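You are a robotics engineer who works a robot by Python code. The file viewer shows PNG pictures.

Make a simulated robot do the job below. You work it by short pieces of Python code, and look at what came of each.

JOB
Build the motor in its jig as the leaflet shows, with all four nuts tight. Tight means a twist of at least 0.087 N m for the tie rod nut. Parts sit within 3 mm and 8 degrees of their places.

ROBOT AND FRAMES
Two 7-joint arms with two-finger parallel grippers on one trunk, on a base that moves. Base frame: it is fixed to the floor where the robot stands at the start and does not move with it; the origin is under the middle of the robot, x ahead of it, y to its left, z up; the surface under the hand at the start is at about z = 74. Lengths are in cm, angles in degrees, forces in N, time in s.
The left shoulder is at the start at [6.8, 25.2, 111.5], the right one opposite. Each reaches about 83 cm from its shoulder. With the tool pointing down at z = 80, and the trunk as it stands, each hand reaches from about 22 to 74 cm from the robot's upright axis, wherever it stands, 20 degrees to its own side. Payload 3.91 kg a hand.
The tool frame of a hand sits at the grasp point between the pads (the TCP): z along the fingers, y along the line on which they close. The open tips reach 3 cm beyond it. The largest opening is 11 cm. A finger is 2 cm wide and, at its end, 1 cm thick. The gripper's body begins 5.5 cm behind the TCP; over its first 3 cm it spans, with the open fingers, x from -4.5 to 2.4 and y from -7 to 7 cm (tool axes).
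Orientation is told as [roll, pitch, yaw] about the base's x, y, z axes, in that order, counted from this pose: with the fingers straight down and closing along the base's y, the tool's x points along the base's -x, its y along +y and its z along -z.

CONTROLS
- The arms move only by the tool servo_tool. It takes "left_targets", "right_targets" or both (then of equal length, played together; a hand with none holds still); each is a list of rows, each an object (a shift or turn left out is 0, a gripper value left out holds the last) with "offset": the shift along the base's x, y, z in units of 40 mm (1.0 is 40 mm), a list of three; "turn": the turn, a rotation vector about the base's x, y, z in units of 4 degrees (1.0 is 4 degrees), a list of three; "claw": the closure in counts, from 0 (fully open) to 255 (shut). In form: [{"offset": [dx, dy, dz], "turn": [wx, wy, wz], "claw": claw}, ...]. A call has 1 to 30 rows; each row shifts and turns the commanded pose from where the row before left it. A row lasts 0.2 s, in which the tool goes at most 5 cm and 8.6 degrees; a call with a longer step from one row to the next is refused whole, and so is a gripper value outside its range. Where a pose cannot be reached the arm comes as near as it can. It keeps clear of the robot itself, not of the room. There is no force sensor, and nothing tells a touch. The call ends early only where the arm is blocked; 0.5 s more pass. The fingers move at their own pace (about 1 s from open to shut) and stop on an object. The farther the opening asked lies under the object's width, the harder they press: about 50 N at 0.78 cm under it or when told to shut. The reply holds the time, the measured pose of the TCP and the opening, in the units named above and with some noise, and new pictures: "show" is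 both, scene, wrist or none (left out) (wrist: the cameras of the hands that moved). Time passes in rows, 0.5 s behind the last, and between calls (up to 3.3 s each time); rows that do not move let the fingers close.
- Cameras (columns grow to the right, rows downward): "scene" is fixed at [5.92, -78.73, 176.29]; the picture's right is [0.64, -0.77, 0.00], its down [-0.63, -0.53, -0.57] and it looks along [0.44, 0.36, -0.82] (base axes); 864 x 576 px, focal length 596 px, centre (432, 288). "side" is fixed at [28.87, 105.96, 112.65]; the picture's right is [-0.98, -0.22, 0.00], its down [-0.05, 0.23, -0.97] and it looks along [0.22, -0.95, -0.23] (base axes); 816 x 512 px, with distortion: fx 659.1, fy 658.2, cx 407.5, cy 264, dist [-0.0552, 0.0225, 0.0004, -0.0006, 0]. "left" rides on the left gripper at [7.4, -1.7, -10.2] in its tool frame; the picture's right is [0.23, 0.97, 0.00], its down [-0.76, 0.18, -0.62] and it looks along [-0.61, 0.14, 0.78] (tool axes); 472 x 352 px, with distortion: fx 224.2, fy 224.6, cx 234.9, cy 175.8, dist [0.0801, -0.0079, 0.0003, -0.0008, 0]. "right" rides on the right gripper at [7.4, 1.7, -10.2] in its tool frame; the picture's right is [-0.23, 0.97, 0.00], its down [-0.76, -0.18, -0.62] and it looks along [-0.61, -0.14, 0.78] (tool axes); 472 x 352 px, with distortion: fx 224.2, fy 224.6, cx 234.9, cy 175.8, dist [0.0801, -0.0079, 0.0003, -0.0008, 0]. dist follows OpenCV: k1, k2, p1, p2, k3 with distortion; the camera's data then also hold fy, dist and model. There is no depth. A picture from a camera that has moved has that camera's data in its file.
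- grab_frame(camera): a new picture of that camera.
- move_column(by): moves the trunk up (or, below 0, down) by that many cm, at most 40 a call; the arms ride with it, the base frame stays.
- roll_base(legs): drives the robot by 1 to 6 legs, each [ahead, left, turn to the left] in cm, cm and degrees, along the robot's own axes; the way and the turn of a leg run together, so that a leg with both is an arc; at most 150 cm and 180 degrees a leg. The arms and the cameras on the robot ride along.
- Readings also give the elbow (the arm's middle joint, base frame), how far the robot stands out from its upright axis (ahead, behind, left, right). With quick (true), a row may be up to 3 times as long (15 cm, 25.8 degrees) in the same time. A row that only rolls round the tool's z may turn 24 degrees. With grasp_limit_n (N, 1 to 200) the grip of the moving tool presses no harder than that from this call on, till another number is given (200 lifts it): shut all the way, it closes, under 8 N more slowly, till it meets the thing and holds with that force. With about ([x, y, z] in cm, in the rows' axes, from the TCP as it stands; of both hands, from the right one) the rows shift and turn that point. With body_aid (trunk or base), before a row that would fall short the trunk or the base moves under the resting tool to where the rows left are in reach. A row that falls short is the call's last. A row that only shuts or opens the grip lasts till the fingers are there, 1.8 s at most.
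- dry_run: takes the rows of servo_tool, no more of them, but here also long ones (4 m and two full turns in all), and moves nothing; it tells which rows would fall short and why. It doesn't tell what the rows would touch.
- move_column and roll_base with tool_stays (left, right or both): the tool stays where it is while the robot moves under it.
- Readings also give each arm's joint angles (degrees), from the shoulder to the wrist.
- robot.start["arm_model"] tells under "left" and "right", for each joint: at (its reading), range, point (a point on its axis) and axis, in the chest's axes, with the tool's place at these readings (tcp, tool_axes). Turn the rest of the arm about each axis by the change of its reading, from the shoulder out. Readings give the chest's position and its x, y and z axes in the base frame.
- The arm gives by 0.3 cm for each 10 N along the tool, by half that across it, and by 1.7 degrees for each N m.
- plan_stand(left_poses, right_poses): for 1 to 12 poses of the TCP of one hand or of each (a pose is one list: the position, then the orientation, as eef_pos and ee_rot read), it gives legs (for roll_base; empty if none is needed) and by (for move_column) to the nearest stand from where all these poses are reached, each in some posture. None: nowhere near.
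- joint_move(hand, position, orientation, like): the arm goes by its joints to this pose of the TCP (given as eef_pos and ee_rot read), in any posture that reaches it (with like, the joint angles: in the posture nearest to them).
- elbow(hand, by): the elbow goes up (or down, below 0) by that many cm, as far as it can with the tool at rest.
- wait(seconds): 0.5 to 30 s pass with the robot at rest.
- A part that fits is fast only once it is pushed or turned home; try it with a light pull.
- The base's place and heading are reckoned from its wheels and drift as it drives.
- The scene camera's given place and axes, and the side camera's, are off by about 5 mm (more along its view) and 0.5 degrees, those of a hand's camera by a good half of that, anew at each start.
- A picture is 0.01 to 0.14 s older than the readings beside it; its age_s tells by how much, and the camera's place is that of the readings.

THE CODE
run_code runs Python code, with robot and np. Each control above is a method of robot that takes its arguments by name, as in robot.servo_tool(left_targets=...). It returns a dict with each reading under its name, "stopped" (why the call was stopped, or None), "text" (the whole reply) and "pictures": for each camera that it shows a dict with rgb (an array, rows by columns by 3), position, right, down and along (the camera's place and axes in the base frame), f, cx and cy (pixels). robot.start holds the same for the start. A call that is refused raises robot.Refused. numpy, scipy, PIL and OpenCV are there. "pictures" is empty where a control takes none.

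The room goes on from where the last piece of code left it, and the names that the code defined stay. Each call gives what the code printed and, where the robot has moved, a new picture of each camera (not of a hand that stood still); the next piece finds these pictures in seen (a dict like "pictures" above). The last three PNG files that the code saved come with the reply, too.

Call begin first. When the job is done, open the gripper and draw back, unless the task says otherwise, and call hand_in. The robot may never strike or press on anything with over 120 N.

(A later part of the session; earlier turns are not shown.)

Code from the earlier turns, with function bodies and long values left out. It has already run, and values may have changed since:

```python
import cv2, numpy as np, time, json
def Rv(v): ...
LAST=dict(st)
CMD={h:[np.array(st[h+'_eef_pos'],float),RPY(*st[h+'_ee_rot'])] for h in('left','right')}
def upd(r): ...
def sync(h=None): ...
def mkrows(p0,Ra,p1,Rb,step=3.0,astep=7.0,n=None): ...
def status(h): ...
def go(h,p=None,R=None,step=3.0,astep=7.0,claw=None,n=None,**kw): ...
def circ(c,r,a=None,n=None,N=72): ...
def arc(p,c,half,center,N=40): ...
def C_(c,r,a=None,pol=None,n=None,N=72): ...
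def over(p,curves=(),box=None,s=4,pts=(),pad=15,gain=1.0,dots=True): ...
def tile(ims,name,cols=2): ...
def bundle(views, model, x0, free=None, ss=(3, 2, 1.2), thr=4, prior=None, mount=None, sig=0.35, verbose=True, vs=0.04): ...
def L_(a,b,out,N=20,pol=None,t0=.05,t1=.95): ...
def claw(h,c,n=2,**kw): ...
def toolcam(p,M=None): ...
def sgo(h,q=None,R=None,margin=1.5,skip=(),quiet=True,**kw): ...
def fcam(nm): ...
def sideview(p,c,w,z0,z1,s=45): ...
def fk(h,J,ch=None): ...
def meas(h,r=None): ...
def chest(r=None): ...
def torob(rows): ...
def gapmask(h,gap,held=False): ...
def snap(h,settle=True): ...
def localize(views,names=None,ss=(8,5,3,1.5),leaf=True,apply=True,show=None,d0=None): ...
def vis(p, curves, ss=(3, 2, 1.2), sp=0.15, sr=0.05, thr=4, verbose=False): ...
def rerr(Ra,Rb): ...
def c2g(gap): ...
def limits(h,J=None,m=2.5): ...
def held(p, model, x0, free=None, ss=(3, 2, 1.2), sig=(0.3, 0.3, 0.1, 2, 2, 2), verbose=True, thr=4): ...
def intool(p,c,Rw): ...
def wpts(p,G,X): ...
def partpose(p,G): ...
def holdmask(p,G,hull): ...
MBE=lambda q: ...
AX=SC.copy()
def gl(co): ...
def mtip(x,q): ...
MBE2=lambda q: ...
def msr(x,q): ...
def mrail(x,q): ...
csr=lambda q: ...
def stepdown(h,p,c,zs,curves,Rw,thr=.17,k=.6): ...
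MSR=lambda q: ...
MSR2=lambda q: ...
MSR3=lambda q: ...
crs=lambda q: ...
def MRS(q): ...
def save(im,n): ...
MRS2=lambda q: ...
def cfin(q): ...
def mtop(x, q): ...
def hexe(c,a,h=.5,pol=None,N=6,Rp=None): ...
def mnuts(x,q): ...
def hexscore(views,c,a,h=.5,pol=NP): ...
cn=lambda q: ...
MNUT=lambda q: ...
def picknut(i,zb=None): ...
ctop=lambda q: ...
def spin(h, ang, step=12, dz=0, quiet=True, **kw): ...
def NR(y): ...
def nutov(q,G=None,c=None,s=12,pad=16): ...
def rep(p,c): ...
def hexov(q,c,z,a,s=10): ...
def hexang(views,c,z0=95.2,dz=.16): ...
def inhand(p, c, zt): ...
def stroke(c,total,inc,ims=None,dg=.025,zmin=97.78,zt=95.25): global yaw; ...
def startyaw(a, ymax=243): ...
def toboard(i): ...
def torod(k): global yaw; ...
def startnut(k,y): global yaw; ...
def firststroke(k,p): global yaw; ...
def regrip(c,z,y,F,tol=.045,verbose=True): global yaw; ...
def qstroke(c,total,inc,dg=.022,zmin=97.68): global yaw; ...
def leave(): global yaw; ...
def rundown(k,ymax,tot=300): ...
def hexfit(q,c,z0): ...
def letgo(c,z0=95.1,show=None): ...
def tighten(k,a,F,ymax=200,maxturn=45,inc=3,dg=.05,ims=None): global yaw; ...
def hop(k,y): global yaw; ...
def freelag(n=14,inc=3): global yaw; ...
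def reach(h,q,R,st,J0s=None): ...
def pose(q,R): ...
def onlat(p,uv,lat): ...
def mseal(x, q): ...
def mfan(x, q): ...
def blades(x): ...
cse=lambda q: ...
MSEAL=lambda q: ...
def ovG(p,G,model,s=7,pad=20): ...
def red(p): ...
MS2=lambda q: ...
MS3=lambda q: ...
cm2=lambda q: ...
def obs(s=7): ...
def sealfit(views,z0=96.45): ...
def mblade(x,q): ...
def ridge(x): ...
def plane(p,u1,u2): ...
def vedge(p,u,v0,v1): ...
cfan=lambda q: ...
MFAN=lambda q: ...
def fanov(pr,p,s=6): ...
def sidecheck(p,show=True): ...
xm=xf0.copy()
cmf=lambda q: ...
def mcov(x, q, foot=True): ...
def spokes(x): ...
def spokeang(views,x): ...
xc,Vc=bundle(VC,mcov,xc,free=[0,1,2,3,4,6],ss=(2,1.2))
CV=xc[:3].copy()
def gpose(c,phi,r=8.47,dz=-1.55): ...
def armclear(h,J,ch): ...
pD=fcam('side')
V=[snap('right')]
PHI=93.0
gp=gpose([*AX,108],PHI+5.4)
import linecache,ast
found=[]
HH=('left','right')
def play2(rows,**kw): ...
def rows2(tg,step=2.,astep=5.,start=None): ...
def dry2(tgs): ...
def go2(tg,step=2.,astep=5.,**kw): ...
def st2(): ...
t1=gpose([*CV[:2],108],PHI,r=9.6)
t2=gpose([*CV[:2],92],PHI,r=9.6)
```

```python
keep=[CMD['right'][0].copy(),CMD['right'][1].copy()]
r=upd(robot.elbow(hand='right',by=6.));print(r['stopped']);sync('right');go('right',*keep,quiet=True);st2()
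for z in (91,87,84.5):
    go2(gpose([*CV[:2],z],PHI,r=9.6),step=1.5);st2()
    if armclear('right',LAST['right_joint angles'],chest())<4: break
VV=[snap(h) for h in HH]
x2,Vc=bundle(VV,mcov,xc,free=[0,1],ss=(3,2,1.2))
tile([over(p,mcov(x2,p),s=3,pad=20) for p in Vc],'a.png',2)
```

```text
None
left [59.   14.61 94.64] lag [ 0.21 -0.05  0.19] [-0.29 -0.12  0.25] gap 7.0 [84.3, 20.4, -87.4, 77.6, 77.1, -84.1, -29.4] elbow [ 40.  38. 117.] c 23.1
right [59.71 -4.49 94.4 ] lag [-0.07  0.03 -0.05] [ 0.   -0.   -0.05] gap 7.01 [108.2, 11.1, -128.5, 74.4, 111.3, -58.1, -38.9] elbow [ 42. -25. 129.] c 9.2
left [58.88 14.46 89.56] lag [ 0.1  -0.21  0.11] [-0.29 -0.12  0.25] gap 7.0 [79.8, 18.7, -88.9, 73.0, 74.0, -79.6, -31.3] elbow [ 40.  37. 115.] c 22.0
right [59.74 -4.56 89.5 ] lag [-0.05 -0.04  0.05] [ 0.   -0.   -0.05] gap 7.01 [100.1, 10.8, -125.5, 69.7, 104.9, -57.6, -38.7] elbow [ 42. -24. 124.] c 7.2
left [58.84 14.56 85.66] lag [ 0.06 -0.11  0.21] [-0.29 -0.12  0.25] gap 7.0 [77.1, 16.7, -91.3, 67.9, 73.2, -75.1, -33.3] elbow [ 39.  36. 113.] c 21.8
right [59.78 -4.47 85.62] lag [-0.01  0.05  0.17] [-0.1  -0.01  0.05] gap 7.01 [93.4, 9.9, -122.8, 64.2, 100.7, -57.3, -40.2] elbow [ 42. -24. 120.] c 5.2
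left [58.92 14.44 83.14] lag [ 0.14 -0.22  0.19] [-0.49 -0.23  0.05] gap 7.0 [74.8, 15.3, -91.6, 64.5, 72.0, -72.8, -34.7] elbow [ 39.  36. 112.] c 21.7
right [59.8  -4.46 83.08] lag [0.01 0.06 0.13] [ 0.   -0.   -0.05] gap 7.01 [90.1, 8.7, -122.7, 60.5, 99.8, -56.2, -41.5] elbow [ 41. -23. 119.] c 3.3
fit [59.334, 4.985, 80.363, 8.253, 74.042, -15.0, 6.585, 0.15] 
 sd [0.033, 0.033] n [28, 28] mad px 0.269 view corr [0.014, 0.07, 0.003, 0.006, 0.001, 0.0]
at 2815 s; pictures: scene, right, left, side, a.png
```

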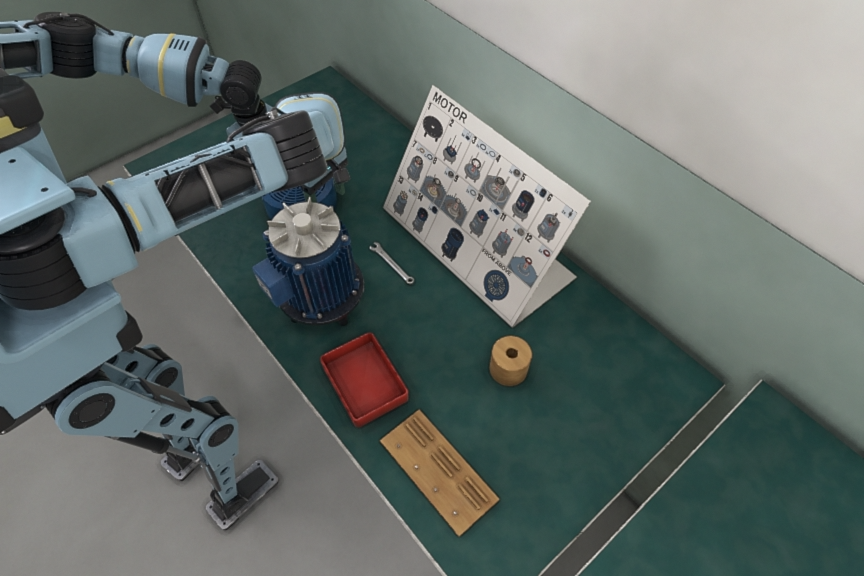

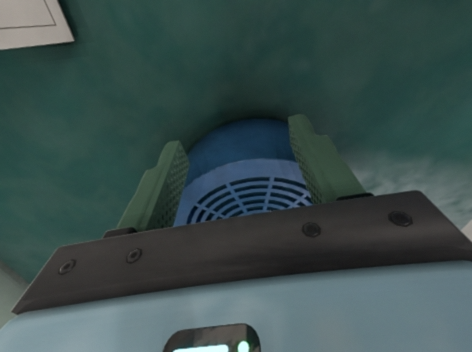

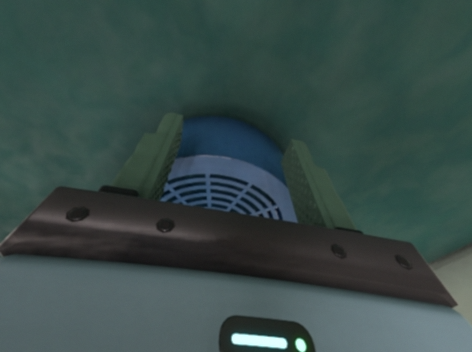

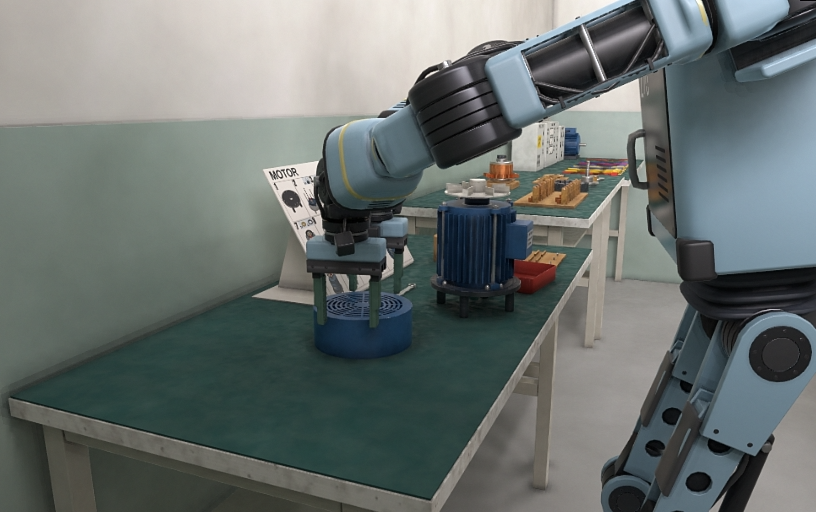

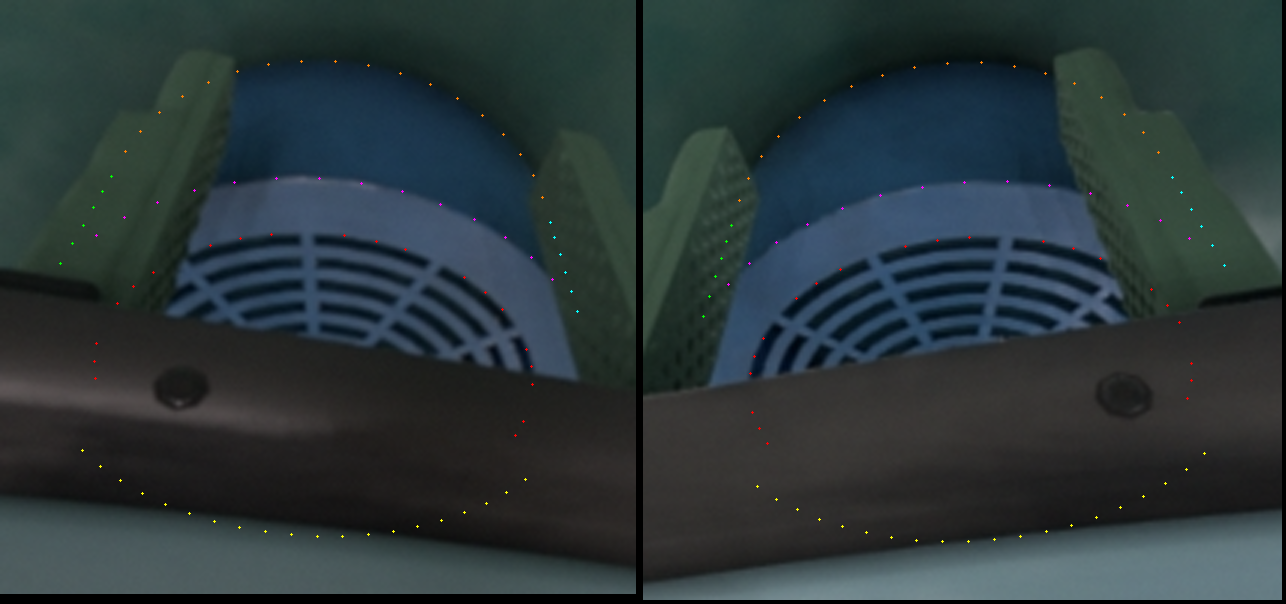

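```python
def armclear(h,J,ch):
    t,Q,pp=fk(h,J,ch);X=np.vstack([np.linspace(pp[i],pp[i+1],8) for i in (2,3,4,5)]);rr=np.hypot(X[:,0]-AX[0],X[:,1]-AX[1])
    return float(min(np.hypot(np.maximum(rr-R_,0),np.maximum(X[:,2]-z_,0)).min() for R_,z_ in ((7.9,95.2),(6.3,98.2),(1.7,99.2)))-6.5)
keep=[CMD['right'][0].copy(),CMD['right'][1].copy()]
r=upd(robot.elbow(hand='right',by=2.5));print(r['stopped']);sync('right');go('right',*keep,quiet=True)
CV[:2]=(CV[:2]+x2[:2])/2;xc[:2]=CV[:2]
DZ=-.9
go2(gpose([*CV[:2],82.2],PHI,r=9.6,dz=DZ),step=.8);st2()
go2(gpose(CV,PHI,r=9.6,dz=DZ),step=.8);st2()
print(np.round(fk('right',LAST['right_joint angles'])[2],1))
```

```text
None
left [58.96 14.59 81.45] lag [ 0.15 -0.03  0.15] [-0.29 -0.12  0.15] gap 7.0 [73.3, 14.1, -91.8, 61.5, 71.5, -71.2, -36.1] elbow [ 39.  35. 111.] c 22.3
right [59.71 -4.66 81.4 ] lag [-0.11 -0.1   0.1 ] [-0.1  -0.01 -0.05] gap 7.01 [90.8, 5.5, -130.3, 57.4, 107.3, -51.3, -44.1] elbow [ 41. -22. 119.] c 4.9
left [58.85 14.41 79.68] lag [ 0.04 -0.21  0.22] [-0.29 -0.12  0.15] gap 7.0 [71.7, 12.6, -92.0, 58.1, 70.9, -69.4, -37.6] elbow [ 39.  34. 110.] c 22.2
right [59.81 -4.71 79.6 ] lag [-0.01 -0.15  0.14] [-0.1  -0.01 -0.05] gap 7.01 [86.3, 5.9, -125.4, 54.0, 102.2, -53.2, -44.9] elbow [ 41. -22. 116.] c 3.0
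[[  8.7 -13.3 125.5]
 [  8.7 -20.3 125.5]
 [ 18.4 -21.3 123.3]
 [ 40.9 -21.3 116.5]
 [ 48.6 -17.1 111.1]
 [ 59.8  -4.6  98.6]
 [ 59.8  -4.6  93.1]]
at 2818 s; pictures: scene, right, left, side
```

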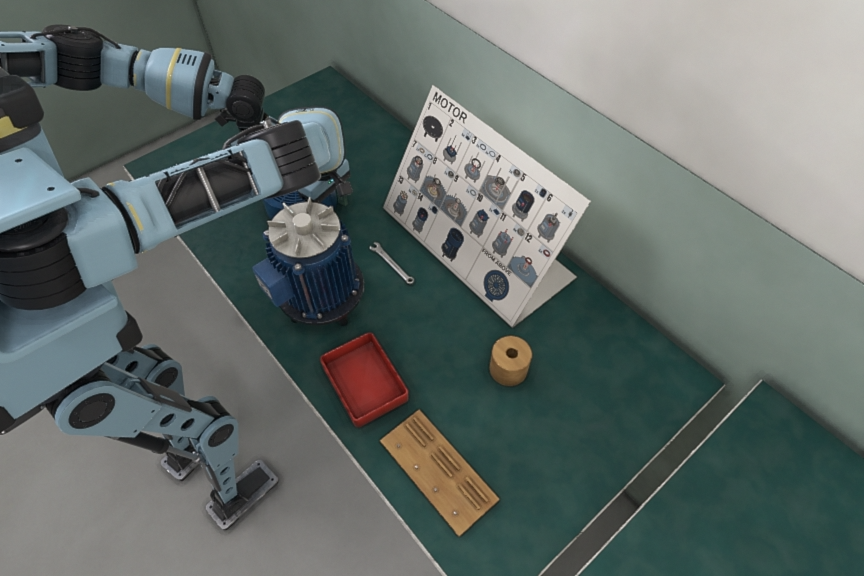

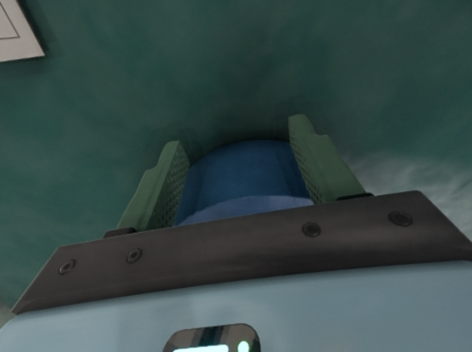

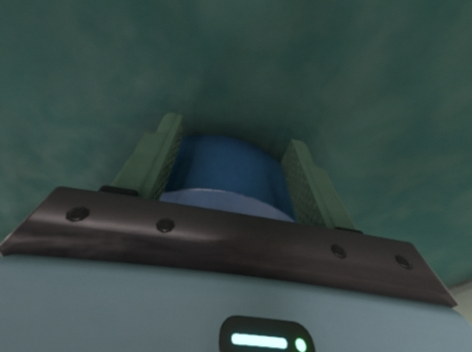

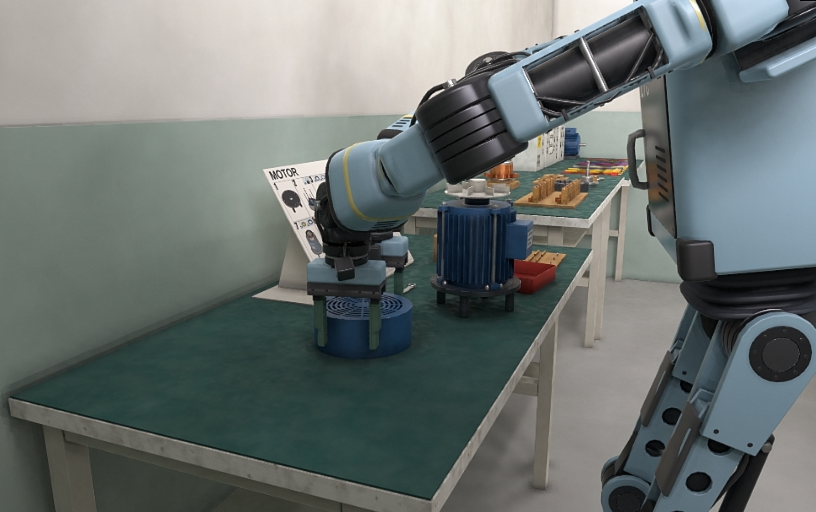

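```python
U=np.array([np.cos(np.radians(PHI)),np.sin(np.radians(PHI)),0])
def sq():
    a,Ra=meas('left');b_,Rb=meas('right');u=(CMD['left'][0]-CMD['right'][0])*[1,1,0];dc=np.linalg.norm(u);u/=dc;d=(a-b_)@u
    print('span cmd %.2f meas %.2f squeeze %.2f | mid'%(dc,d,d-dc),np.round((a+b_)/2,2),'dz %.2f'%(a-b_)[2],'lagL',np.round(a-CMD['left'][0],2),rerr(Ra,CMD['left'][1]),'lagR',np.round(b_-CMD['right'][0],2),rerr(Rb,CMD['right'][1]),LAST['left_finger_gap'],LAST['right_finger_gap'])
    return d,d-dc
for r_ in (9.0,8.8,8.65,8.5,8.35,8.2,8.05,7.9,7.75):
    go2(gpose(CV,PHI,r=r_,dz=DZ),step=.3);d,s=sq()
    if s>.75: break
RG=r_
VV=[snap(h) for h in HH]
tile([over(p,mcov(xc,p),box=(120,90,350,240),s=4,gain=1.5) for p in VV],'a.png',2)
```

```text
span cmd 18.00 meas 18.05 squeeze 0.05 | mid [59.31  4.93 79.54] dz 0.08 lagL [ 0.01 -0.07  0.12] [-0.29 -0.12  0.15] lagR [-0.   -0.13  0.04] [-0.1  -0.01 -0.05] 7.0 7.01
span cmd 17.60 meas 17.76 squeeze 0.16 | mid [59.38  4.94 79.52] dz -0.05 lagL [ 0.13 -0.01  0.03] [-0.29 -0.12  0.15] lagR [ 0.01 -0.18  0.08] [-0.1  -0.01 -0.05] 7.0 7.01
span cmd 17.30 meas 17.43 squeeze 0.13 | mid [59.35  4.98 79.53] dz 0.13 lagL [0.11 0.02 0.13] [-0.29 -0.12  0.15] lagR [-0.03 -0.12 -0.  ] [-0.1  -0.01 -0.05] 7.0 7.01
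span cmd 17.00 meas 16.93 squeeze -0.07 | mid [59.32  4.96 79.5 ] dz 0.05 lagL [ 0.03 -0.1   0.07] [-0.29 -0.12  0.15] lagR [-0.01 -0.04  0.02] [-0.1  -0.01 -0.05] 7.0 7.01
span cmd 16.70 meas 16.99 squeeze 0.29 | mid [59.26  5.06 79.5 ] dz -0.11 lagL [-0.04  0.18 -0.01] [-0.19 -0.11  0.05] lagR [-0.06 -0.12  0.1 ] [-0.1  -0.01 -0.05] 7.01 7.01
span cmd 16.40 meas 16.95 squeeze 0.55 | mid [59.27  5.06 79.5 ] dz -0.11 lagL [-0.04  0.31 -0.01] [-0.2  -0.01  0.05] lagR [-0.05 -0.25  0.1 ] [-0.1  -0.01 -0.15] 7.02 7.02
span cmd 16.10 meas 16.93 squeeze 0.83 | mid [59.27  5.05 79.5 ] dz -0.11 lagL [-0.05  0.44 -0.01] [-0.    0.   -0.25] lagR [-0.03 -0.4   0.1 ] [-0.2  -0.01 -0.15] 7.0 7.0
at 2822 s; pictures: scene, right, left, side, a.png
```

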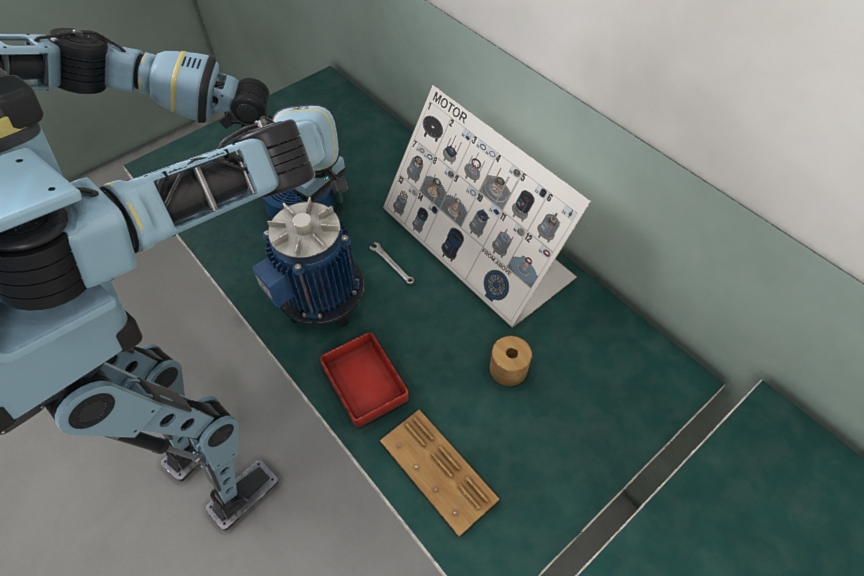

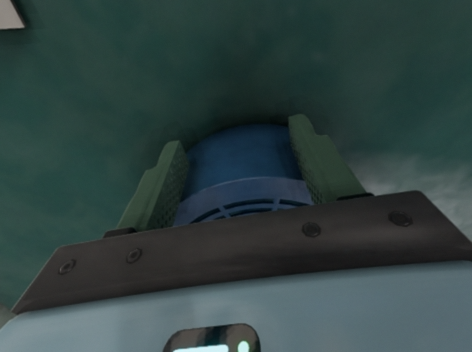

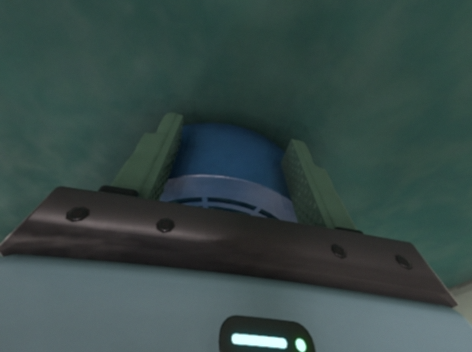

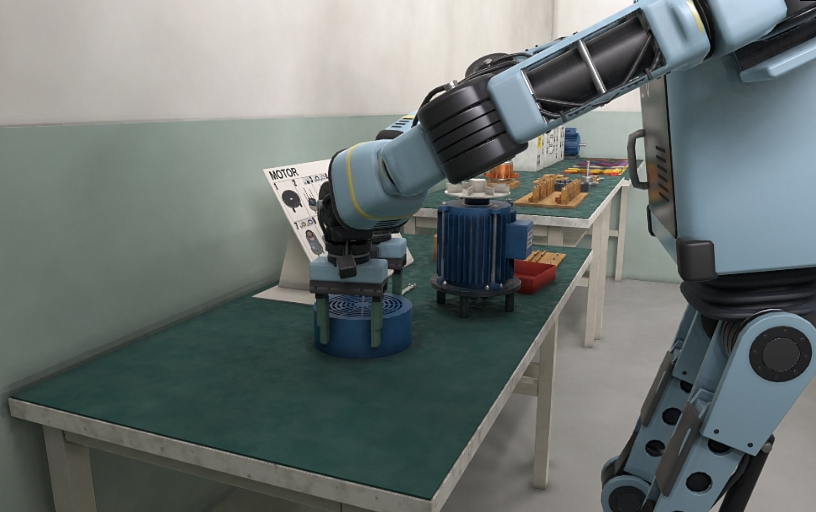

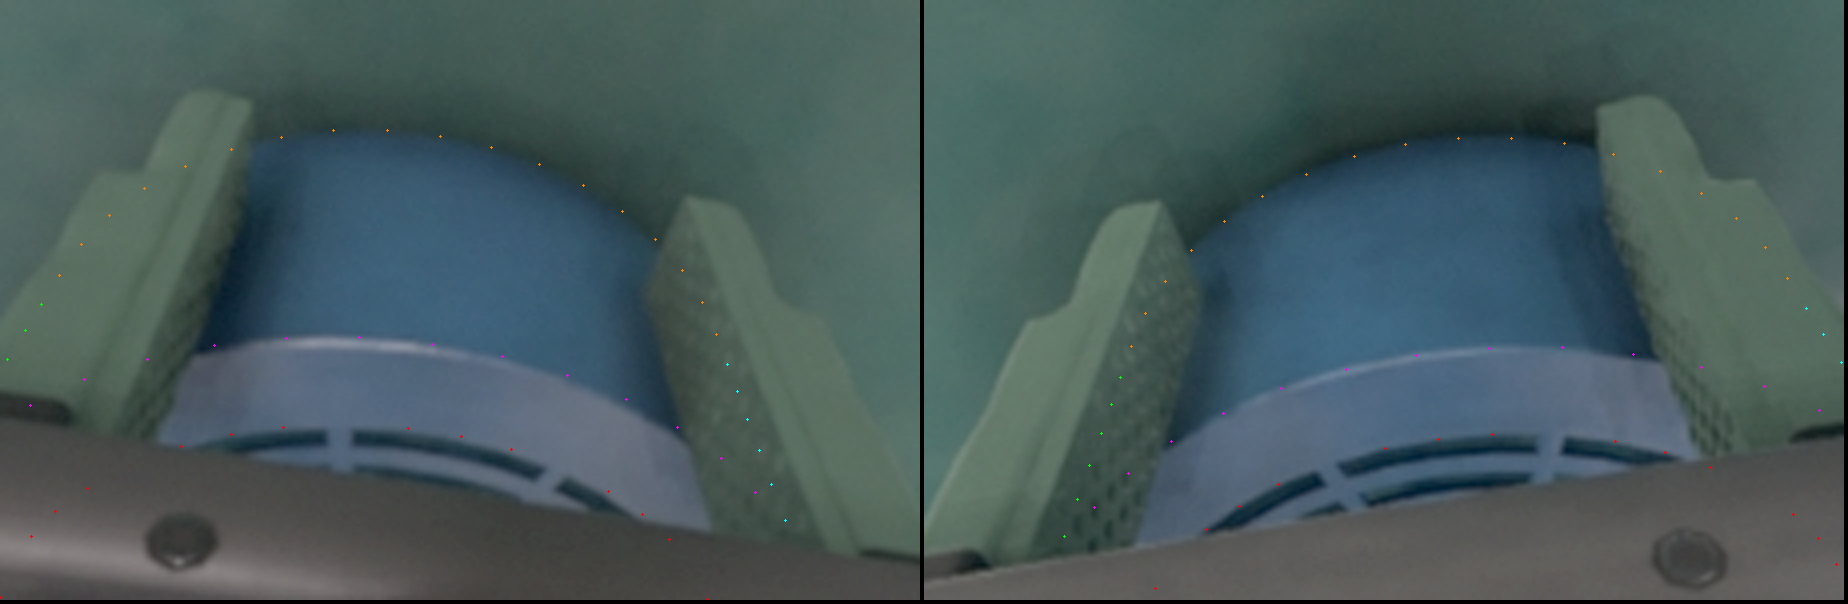

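```python
xc0=xc.copy();xc0[:2]=0;xc0[[2,4]]-=xc[2]
def MCOV(q,foot=False):
    c=np.zeros(3);x=xc0;az=np.degrees(np.arctan2(q['position'][1],q['position'][0]))
    o=[C_(c,x[3]-.03,arc(q,c,28,0,22),pol=[-.4,-.4,-.4])]
    a=np.concatenate([x[5]+30*k+np.array([5,10,15,20,25]) for k in range(12)]);a=a[np.cos(np.radians(a-az))>.7];o+=[C_(c,x[6],a,pol=[.3,.3,.4])]
    for k in range(12):
        t=np.radians(x[5]+30*k)
        if np.cos(t-np.radians(az))>.75:
            u=np.array([np.cos(t),np.sin(t),0]);v=np.array([-u[1],u[0],0])
            for s in (-1,1): o.append(L_(6.3*u+s*.15*v,6.5*u+s*.15*v,s*v,2,pol=[-.33]*3))
    if foot: o+=[C_([0,0,x[4]],x[3],arc(q,c,22,0,14),pol=[.3,.5,-1])]
    return o
GC={}
for p in VV:
    G=intool(p,CV,np.eye(3));GC[p['hand']]=G
def covstate(show=None,verbose=True):
    out={};ims=[]
    for h in HH:
        p=snap(h);q=dict(p);q['mask']=gapmask(h,p['gap']);G=GC[h]
        # part frame is upright; the tool's x is radial
        Gn,_=held(q,MCOV,G,sig=(.01,.03,.3,1.5,1.5,2),verbose=False,ss=(4,2,1.2),thr=2.5)
        rim=lambda G: G[0]+G[1]@(G[1].T@np.array([8.25,0,0]))
        edge=Gn[0]+Gn[1]@(G[1].T@np.array([8.25,0,0]))
        out[h]=(p,Gn,edge);ims.append(over(p,[wpts(p,Gn,c[0]) for c in MCOV({'position':Gn[1].T@(toolcam(p)['position']-Gn[0])},True)],box=(130,60,340,225),s=4,gain=1.4))
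        if verbose: print(h,'near edge in tool',np.round(edge,2),'rot',np.round(rerr(Gn[1],G[1]),2))
    if show: tile(ims,show,2)
    return out
o0=covstate()
def shift2(d,step=.5):
    return go2({h:(CMD[h][0]+d,CMD[h][1]) for h in HH},step=step)
shift2([0,0,.6],.15);sq();o=covstate()
shift2([0,0,1.0],.25);sq();o=covstate('a.png')
```

```text
left near edge in tool [-0.08 -0.08 -0.88] rot [-1.2  -1.28 -1.03]
right near edge in tool [-0.18 -0.03 -0.79] rot [-0.02 -1.69 -0.45]
span cmd 16.10 meas 16.77 squeeze 0.67 | mid [59.51  4.95 80.07] dz -0.10 lagL [ 0.12  0.25 -0.04] [ 0.01 -0.1  -0.25] lagR [ 0.27 -0.41  0.06] [-0.09 -0.1  -0.15] 7.01 7.0
left near edge in tool [-0.08 -0.07 -0.88] rot [-1.18 -1.25 -0.99]
right near edge in tool [-0.18 -0.   -0.8 ] rot [-0.19 -1.82 -0.25]
span cmd 16.10 meas 16.74 squeeze 0.64 | mid [59.51  5.03 81.09] dz 0.00 lagL [0.19 0.32 0.03] [ 0.1  -0.09 -0.35] lagR [ 0.2  -0.32  0.03] [-0.2  -0.01 -0.35] 7.02 7.0
left near edge in tool [-0.08 -0.09 -0.88] rot [-1.16 -1.31 -1.08]
right near edge in tool [-0.18 -0.01 -0.8 ] rot [-0.12 -1.65 -0.28]
at 2828 s; pictures: scene, right, left, side, a.png
```

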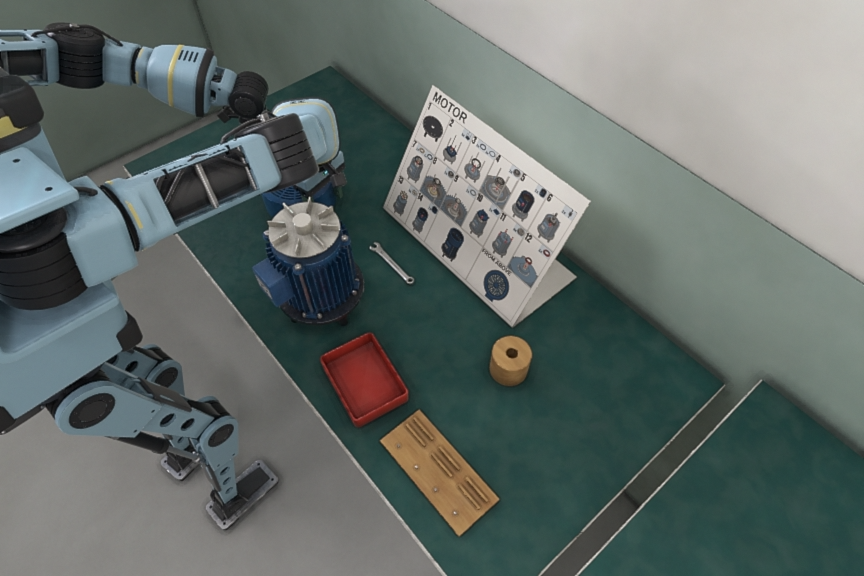

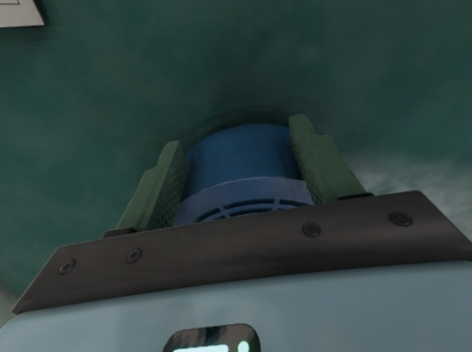

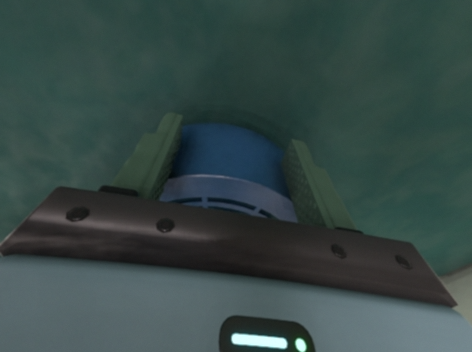

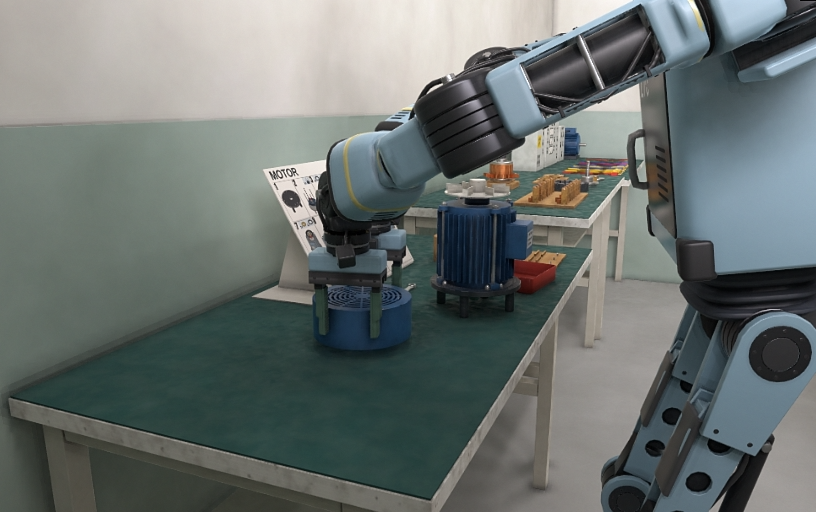

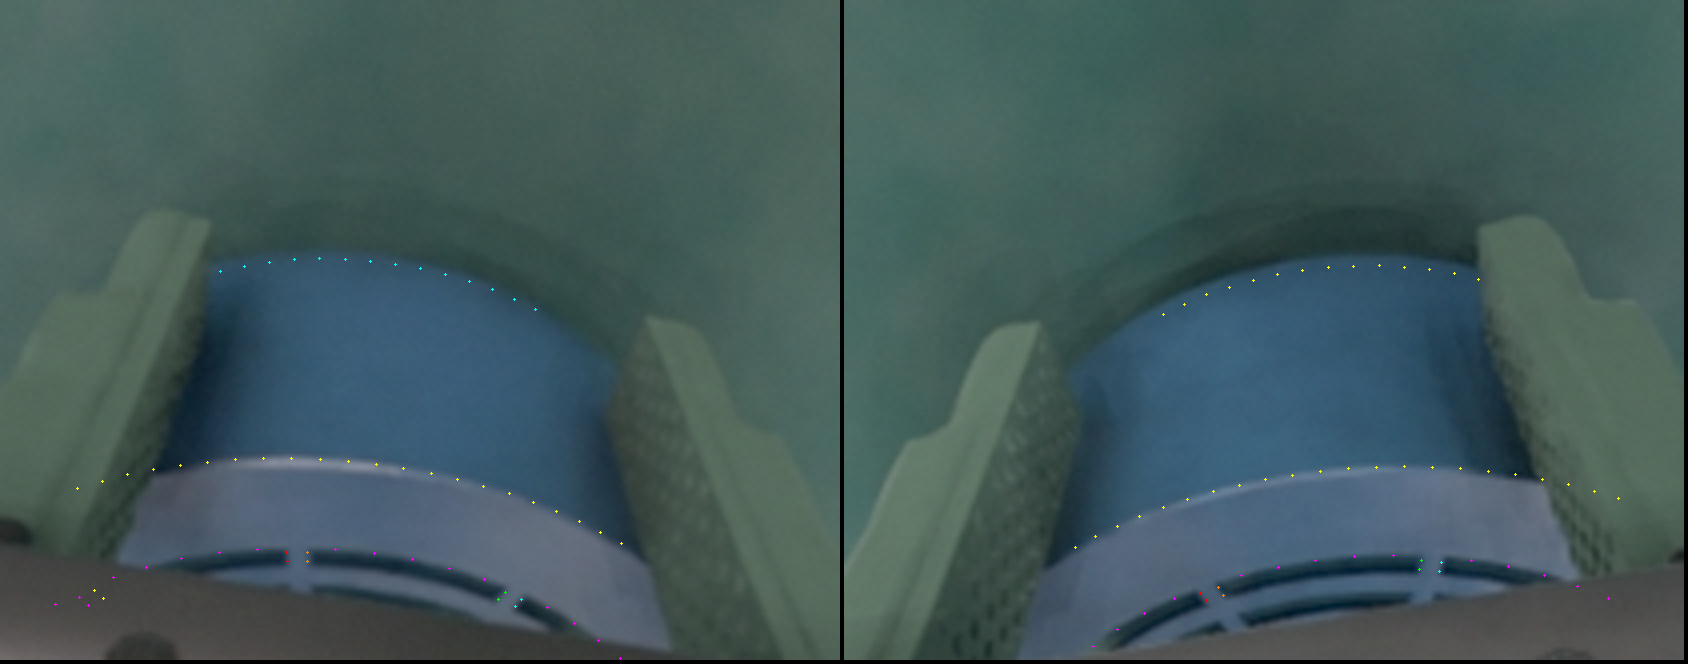

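```python
RG=7.93;CC=np.array([*CV[:2],CV[2]+1.6]);PH=PHI
def place(c,ph=None,step=.8,astep=1.5):
    global CC,PH
    ph=PH if ph is None else ph;r=go2(gpose(c,ph,r=RG,dz=DZ),step=step,astep=astep);CC=np.array(c,float);PH=ph;return r
def chk():
    d,s=sq();o=covstate(verbose=False);sl=[round(float(o[h][2][2]-o0[h][2][2]),2) for h in HH]
    print('   slip',sl,'rot',[np.round(rerr(o[h][1][1],o0[h][1][1]),1).tolist() for h in HH],'lim',limits('left',m=5),limits('right',m=5))
    if max(abs(np.array(sl)))>.15 or s<.45 or s>1.5: raise RuntimeError('check')
    return o
print(dry2([gpose([*CV[:2],108],PHI,r=RG,dz=DZ),gpose([*AX,108],PHI+5.4,r=RG,dz=DZ),gpose([*AX,99.6],PHI+5.4,r=RG,dz=DZ)]))
place(CC);chk()
for z in (86,93,100,108):
    place([*CV[:2],z],step=.7);chk()
st2()
```

```text
every row is in reach
True
span cmd 15.86 meas 16.71 squeeze 0.85 | mid [59.43  5.   81.04] dz -0.09 lagL [ 0.08  0.39 -0.07] [ 0.2  -0.09 -0.45] lagR [ 0.17 -0.45  0.02] [-0.2  -0.01 -0.25] 7.02 7.0
   slip [0.03, 0.0] rot [[0.2, -0.4, 0.0], [-0.1, -0.1, 0.2]] lim [] []
span cmd 15.86 meas 16.73 squeeze 0.87 | mid [59.46  4.92 84.98] dz -0.03 lagL [ 0.12  0.33 -0.14] [ 0.2  -0.09 -0.35] lagR [ 0.18 -0.54 -0.11] [-0.19 -0.11 -0.25] 7.02 7.0
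   slip [0.02, 0.01] rot [[0.3, 0.1, 0.0], [-0.1, -0.0, -0.0]] lim [] []
span cmd 15.86 meas 16.66 squeeze 0.80 | mid [59.36  4.94 92.11] dz 0.00 lagL [0.02 0.31 0.01] [ 0.3  -0.09 -0.45] lagR [ 0.08 -0.5   0.01] [-0.2  -0.01 -0.25] 7.02 7.0
   slip [0.02, 0.02] rot [[0.7, 0.3, 0.1], [-0.2, -0.2, 0.0]] lim [] []
span cmd 15.86 meas 16.71 squeeze 0.85 | mid [59.28  5.05 98.98] dz -0.20 lagL [-0.04  0.45 -0.22] [ 0.1   0.   -0.35] lagR [-0.02 -0.41 -0.02] [-0.2  -0.01 -0.25] 7.02 7.0
   slip [0.02, -0.01] rot [[0.5, 1.2, 0.5], [-0.7, -0.2, 0.0]] lim [] []
span cmd 15.86 meas 16.82 squeeze 0.96 | mid [ 59.42   5.08 107.04] dz 0.05 lagL [ 0.07  0.53 -0.04] [ 0.1   0.01 -0.25] lagR [ 0.15 -0.42 -0.09] [-0.2  -0.01 -0.15] 7.03 7.01
   slip [0.02, -0.03] rot [[0.2, 1.4, 0.4], [-1.1, 0.4, -0.0]] lim [] []
left [ 58.98  13.48 107.08] lag [ 0.09  0.53 -0.02] [ 0.2   0.01 -0.25] gap 7.03 [94.3, 19.4, -81.6, 79.8, 84.3, -96.1, -27.5] elbow [ 41.  38. 123.] c 30.3
right [ 59.87  -3.3  107.02] lag [ 0.15 -0.41 -0.08] [-0.2  -0.01 -0.15] gap 7.01 [116.0, 14.4, -116.5, 76.7, 111.8, -73.6, -37.7] elbow [ 40. -26. 134.] c 21.1
at 2843 s; pictures: scene, right, left, side
```

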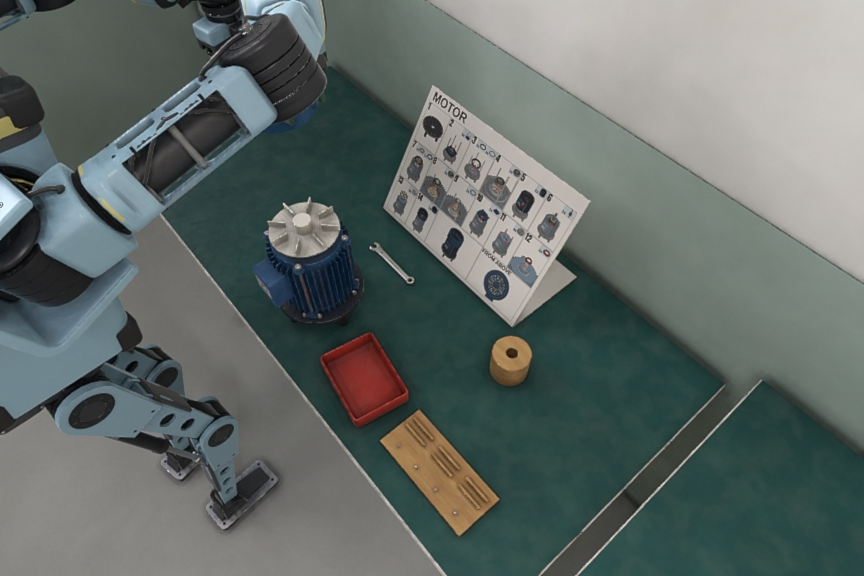

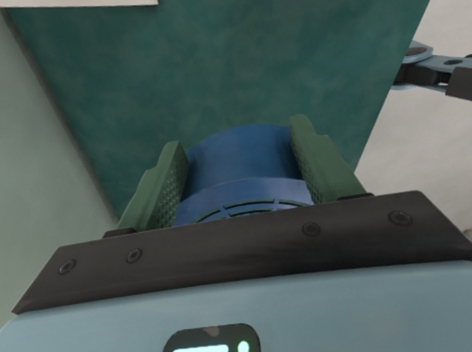

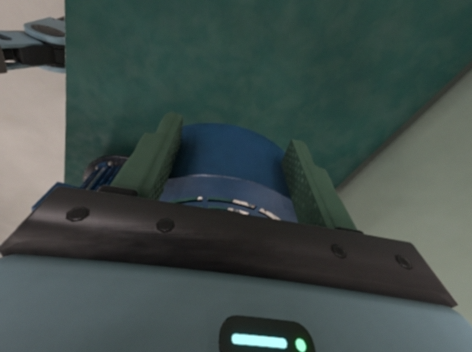

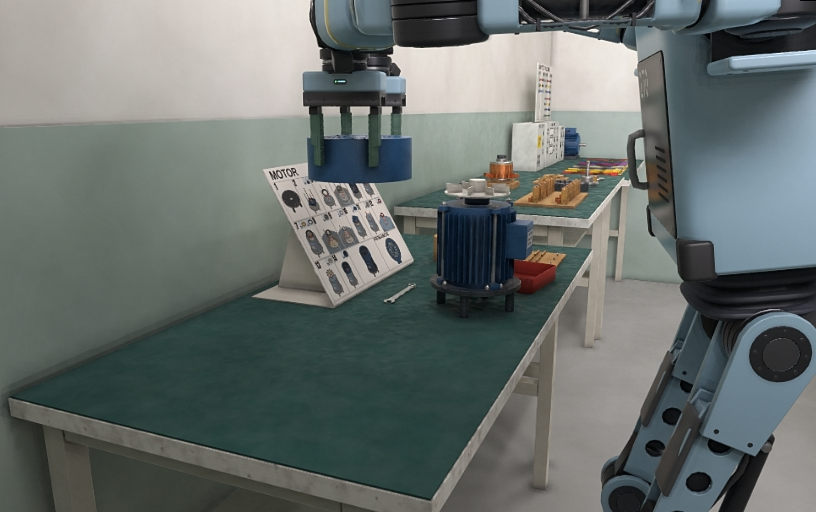

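```python
c0=CC.copy();c1=np.array([*AX,108.])
for t in (.33,.66,1.):
    place(c0+(c1-c0)*t,PHI+5.4*t,step=.7);o=chk()
st2()
VV=[vis(holdmask(o[h][0],GC[h],[np.vstack([circ([0,0,0],8.4),circ([0,0,-6.35],8.45)])]),cfin,sp=.12) for h in HH]
for p in VV: print(p['hand'],np.round(p['d'],2),p['n'],round(p['mad'],2),np.round(partpose(p,GC[p['hand']])[0],2))
tile([over(p,cfin(p),box=(120,10,350,200),s=4,gain=1.5) for p in VV],'a.png',2)
```

```text
span cmd 15.86 meas 16.72 squeeze 0.86 | mid [ 54.14  -2.8  107.12] dz 0.03 lagL [0.07 0.39 0.03] [ 0.32 -0.18 -0.34] lagR [ 0.04 -0.48  0.  ] [-0.21  0.08 -0.24] 7.03 7.01
   slip [0.03, -0.11] rot [[-0.2, 1.0, 0.3], [-0.1, 1.7, 0.1]] lim [] []
span cmd 15.86 meas 16.48 squeeze 0.62 | mid [ 48.96 -10.53 107.06] dz -0.12 lagL [-0.    0.31 -0.1 ] [ 0.32 -0.17 -0.42] lagR [ 0.21 -0.29  0.02] [-0.21  0.08 -0.12] 7.03 7.01
   slip [0.02, -0.04] rot [[-0.4, 1.4, -0.1], [-1.2, 0.2, -0.1]] lim [] []
span cmd 15.86 meas 16.74 squeeze 0.88 | mid [ 43.72 -18.56 107.06] dz 0.06 lagL [ 0.15  0.43 -0.01] [ 0.2   0.03 -0.45] lagR [ 0.33 -0.43 -0.07] [-0.31  0.06 -0.25] 7.03 7.01
   slip [0.05, 0.03] rot [[0.2, 0.4, -0.1], [-0.3, 0.8, -0.6]] lim [] []
left [ 42.45 -10.29 107.08] lag [ 0.13  0.42 -0.02] [ 0.21 -0.07 -0.35] gap 7.03 [94.6, -11.9, -84.2, 81.0, 84.6, -96.2, 10.3] elbow [ 41.  20. 123.] c 15.9
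right [ 44.97 -26.84 107.02] lag [ 0.33 -0.44 -0.08] [-0.31  0.06 -0.25] gap 7.01 [128.5, 63.5, -123.8, 121.5, 97.1, -77.9, -44.8] elbow [ 24. -49. 133.] c 15.9
left [-0.04 -0.04 -0.02  0.   -0.   -0.  ] 95 0.45 [ 43.66 -18.66 107.87]
right [-0.09  0.18 -0.07  0.    0.01 -0.01] 108 0.36 [ 43.61 -18.31 107.74]
at 2856 s; pictures: scene, right, left, side, a.png
```

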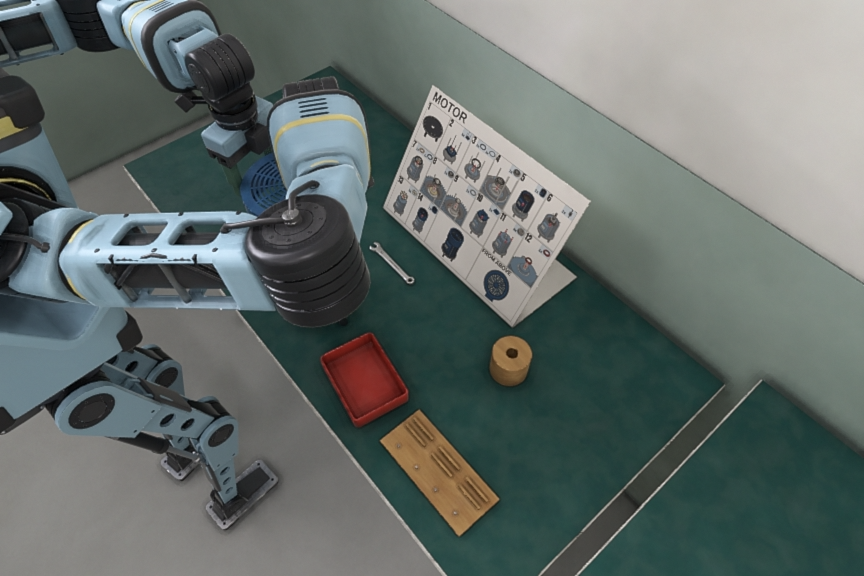

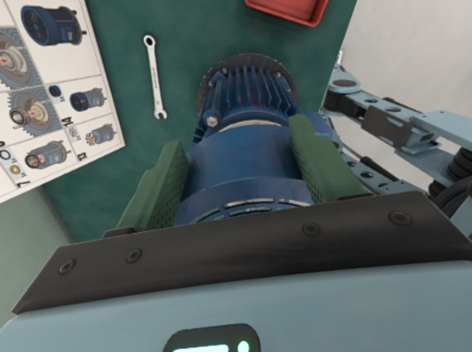

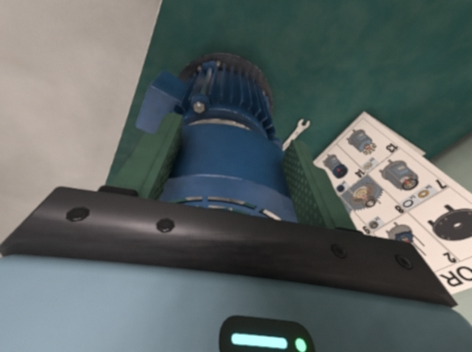

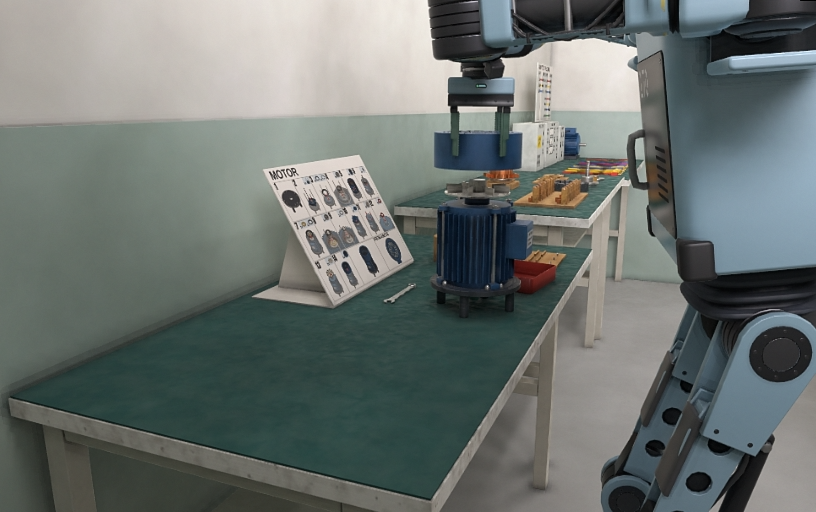

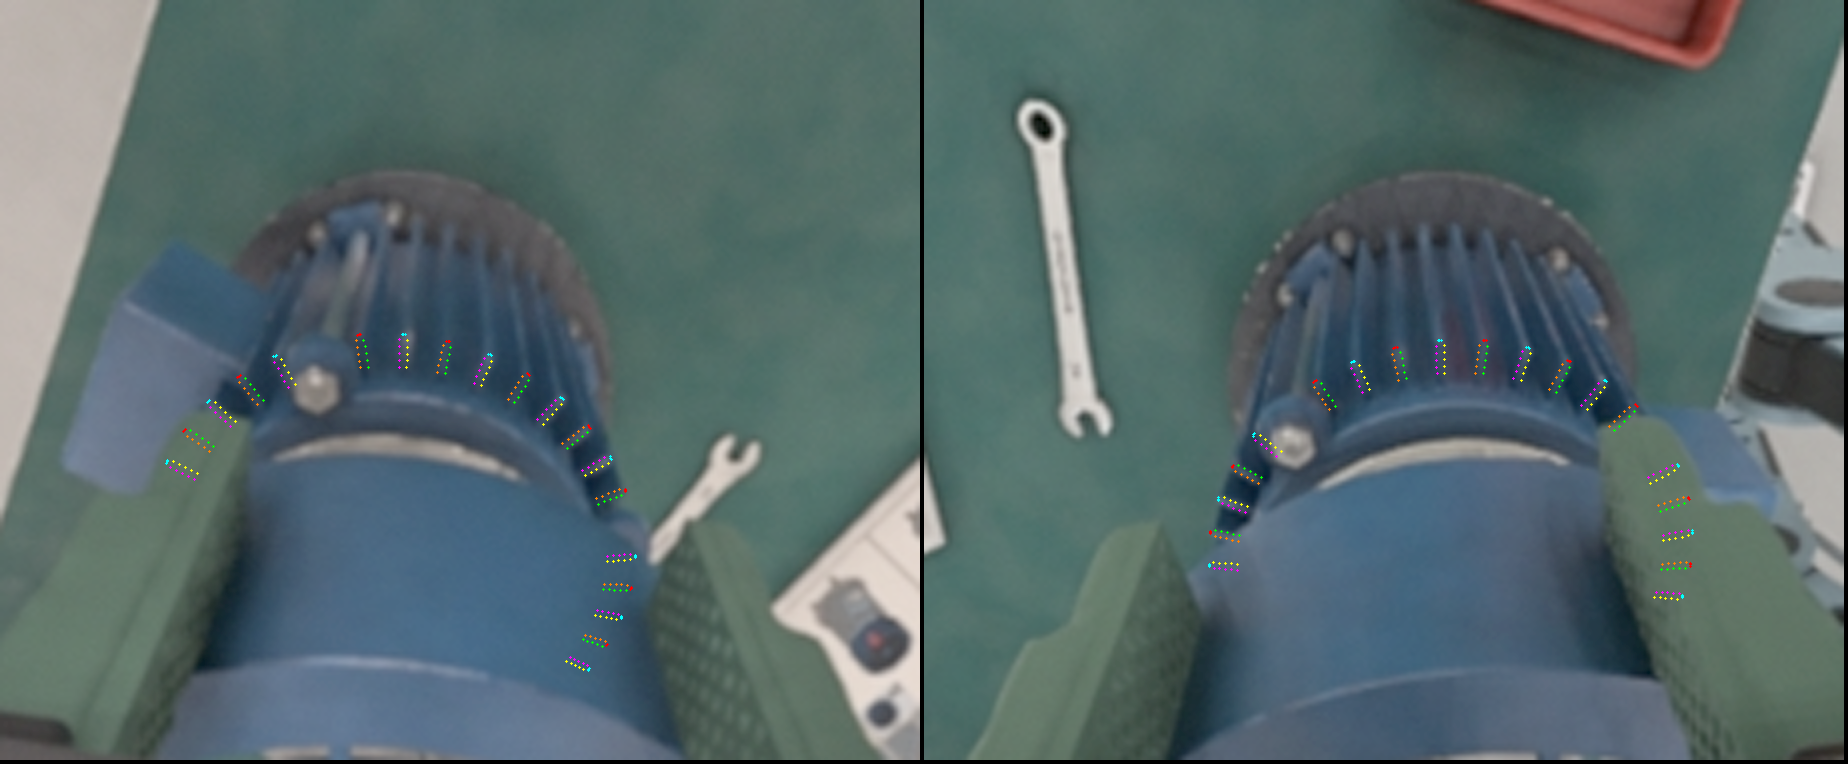

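```python
HC=[np.vstack([circ([0,0,0],8.35),circ([0,0,-6.33],8.38)])];TC=np.array([43.467,-18.54])
def covpos(curves=cfin,show=None):
    VV=[];P=[]
    for h in HH:
        p=holdmask(snap(h),GC[h],HC)
        if curves: p=vis(p,curves,sp=.12)
        VV.append(p);P.append(partpose(p,GC[h])[0])
    m=np.mean(P,0);t=[meas(h)[0] for h in HH]
    print('cover',np.round(m,2),'off',np.round(m[:2]-TC,2),'L-R',np.round(P[0]-P[1],2),*(['d',np.round(VV[0]['d'][:3],2),np.round(VV[1]['d'][:3],2),[(p['n'],round(p['mad'],2)) for p in VV]] if curves else []))
    if show: tile([over(p,curves(p) if curves else [],box=(120,10,350,200),s=4,gain=1.5) for p in VV],show,2)
    return m,VV
m=np.array([43.635,-18.485,107.8])
for z in (105,103.5,102.6,102.1):
    place([*(CC[:2]-.8*(m[:2]-TC)),z],step=.4);sq();m,VV=covpos(show='a.png')
o=chk()
pD=fcam('side');save(sideview(pD,[*AX,0],24,86,106,s=45),'b.png')
```

```text
span cmd 15.86 meas 16.70 squeeze 0.84 | mid [ 43.43 -18.53 104.08] dz -0.09 lagL [ 0.09  0.49 -0.06] [ 0.31 -0.06 -0.45] lagR [ 0.09 -0.35  0.03] [-0.31  0.06 -0.35] 7.03 7.01
cover [ 43.36 -18.56 104.86] off [-0.1  -0.02] L-R [ 0.06 -0.38  0.07] d [-0.04 -0.16  0.02] [-0.02  0.13 -0.06] [(79, np.float64(0.42)), (82, np.float64(0.43))]
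span cmd 15.86 meas 16.69 squeeze 0.83 | mid [ 43.57 -18.67 102.52] dz 0.09 lagL [ 0.1   0.33 -0.04] [ 0.31 -0.06 -0.35] lagR [ 0.19 -0.5  -0.13] [-0.13  0.18 -0.15] 7.03 7.01
cover [ 43.52 -18.67 103.35] off [ 0.05 -0.13] L-R [ 0.04 -0.32  0.07] d [-0.04 -0.13 -0.01] [-0.   0.1  0. ] [(53, np.float64(0.43)), (37, np.float64(0.32))]
span cmd 15.86 meas 16.80 squeeze 0.94 | mid [ 43.49 -18.51 101.8 ] dz 0.02 lagL [0.05 0.43 0.11] [ 0.31 -0.06 -0.35] lagR [ 0.16 -0.5   0.09] [-0.13  0.18 -0.25] 7.03 7.01
cover [ 43.47 -18.46 102.58] off [-0.    0.08] L-R [ 0.11 -0.46  0.1 ] d [ 0.01 -0.17  0.01] [-0.06  0.25 -0.01] [(23, np.float64(0.25)), (33, np.float64(0.65))]
span cmd 15.86 meas 16.51 squeeze 0.65 | mid [ 43.46 -18.61 101.16] dz -0.03 lagL [ 0.03  0.26 -0.06] [ 0.31 -0.06 -0.35] lagR [ 0.13 -0.39 -0.03] [-0.13  0.18 -0.15] 7.04 7.01
Traceback (most recent call last):
  File "code239", line 14, in <module>
    place([*(CC[:2]-.8*(m[:2]-TC)),z],step=.4);sq();m,VV=covpos(show='a.png')
                                                         ~~~~~~^^^^^^^^^^^^^^
  File "code239", line 6, in covpos
    if curves: p=vis(p,curves,sp=.12)
                 ~~~^^^^^^^^^^^^^^^^^
  File "code36", line 13, in vis
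    d=least_squares(res,d).x
      ~~~~~~~~~~~~~^^^^^^^
  File "code36", line 9, in res
    q=cam(d);e=np.concatenate([((proj(q,X[i]).reshape(-1,2)-e)*nn).sum(1) for (X,Xo,pol),(i,e,nn) in zip(cv,E) if len(i)])
               ~~~~~~~~~~~~~~^^^^^^^^^^^^^^^^^^^^^^^^^^^^^^^^^^^^^^^^^^^^^^^^^^^^^^^^^^^^^^^^^^^^^^^^^^^^^^^^^^^^^^^^^^^^^
ValueError: need at least one array to concatenate
at 2865 s; pictures: scene, right, left, side, a.png
```

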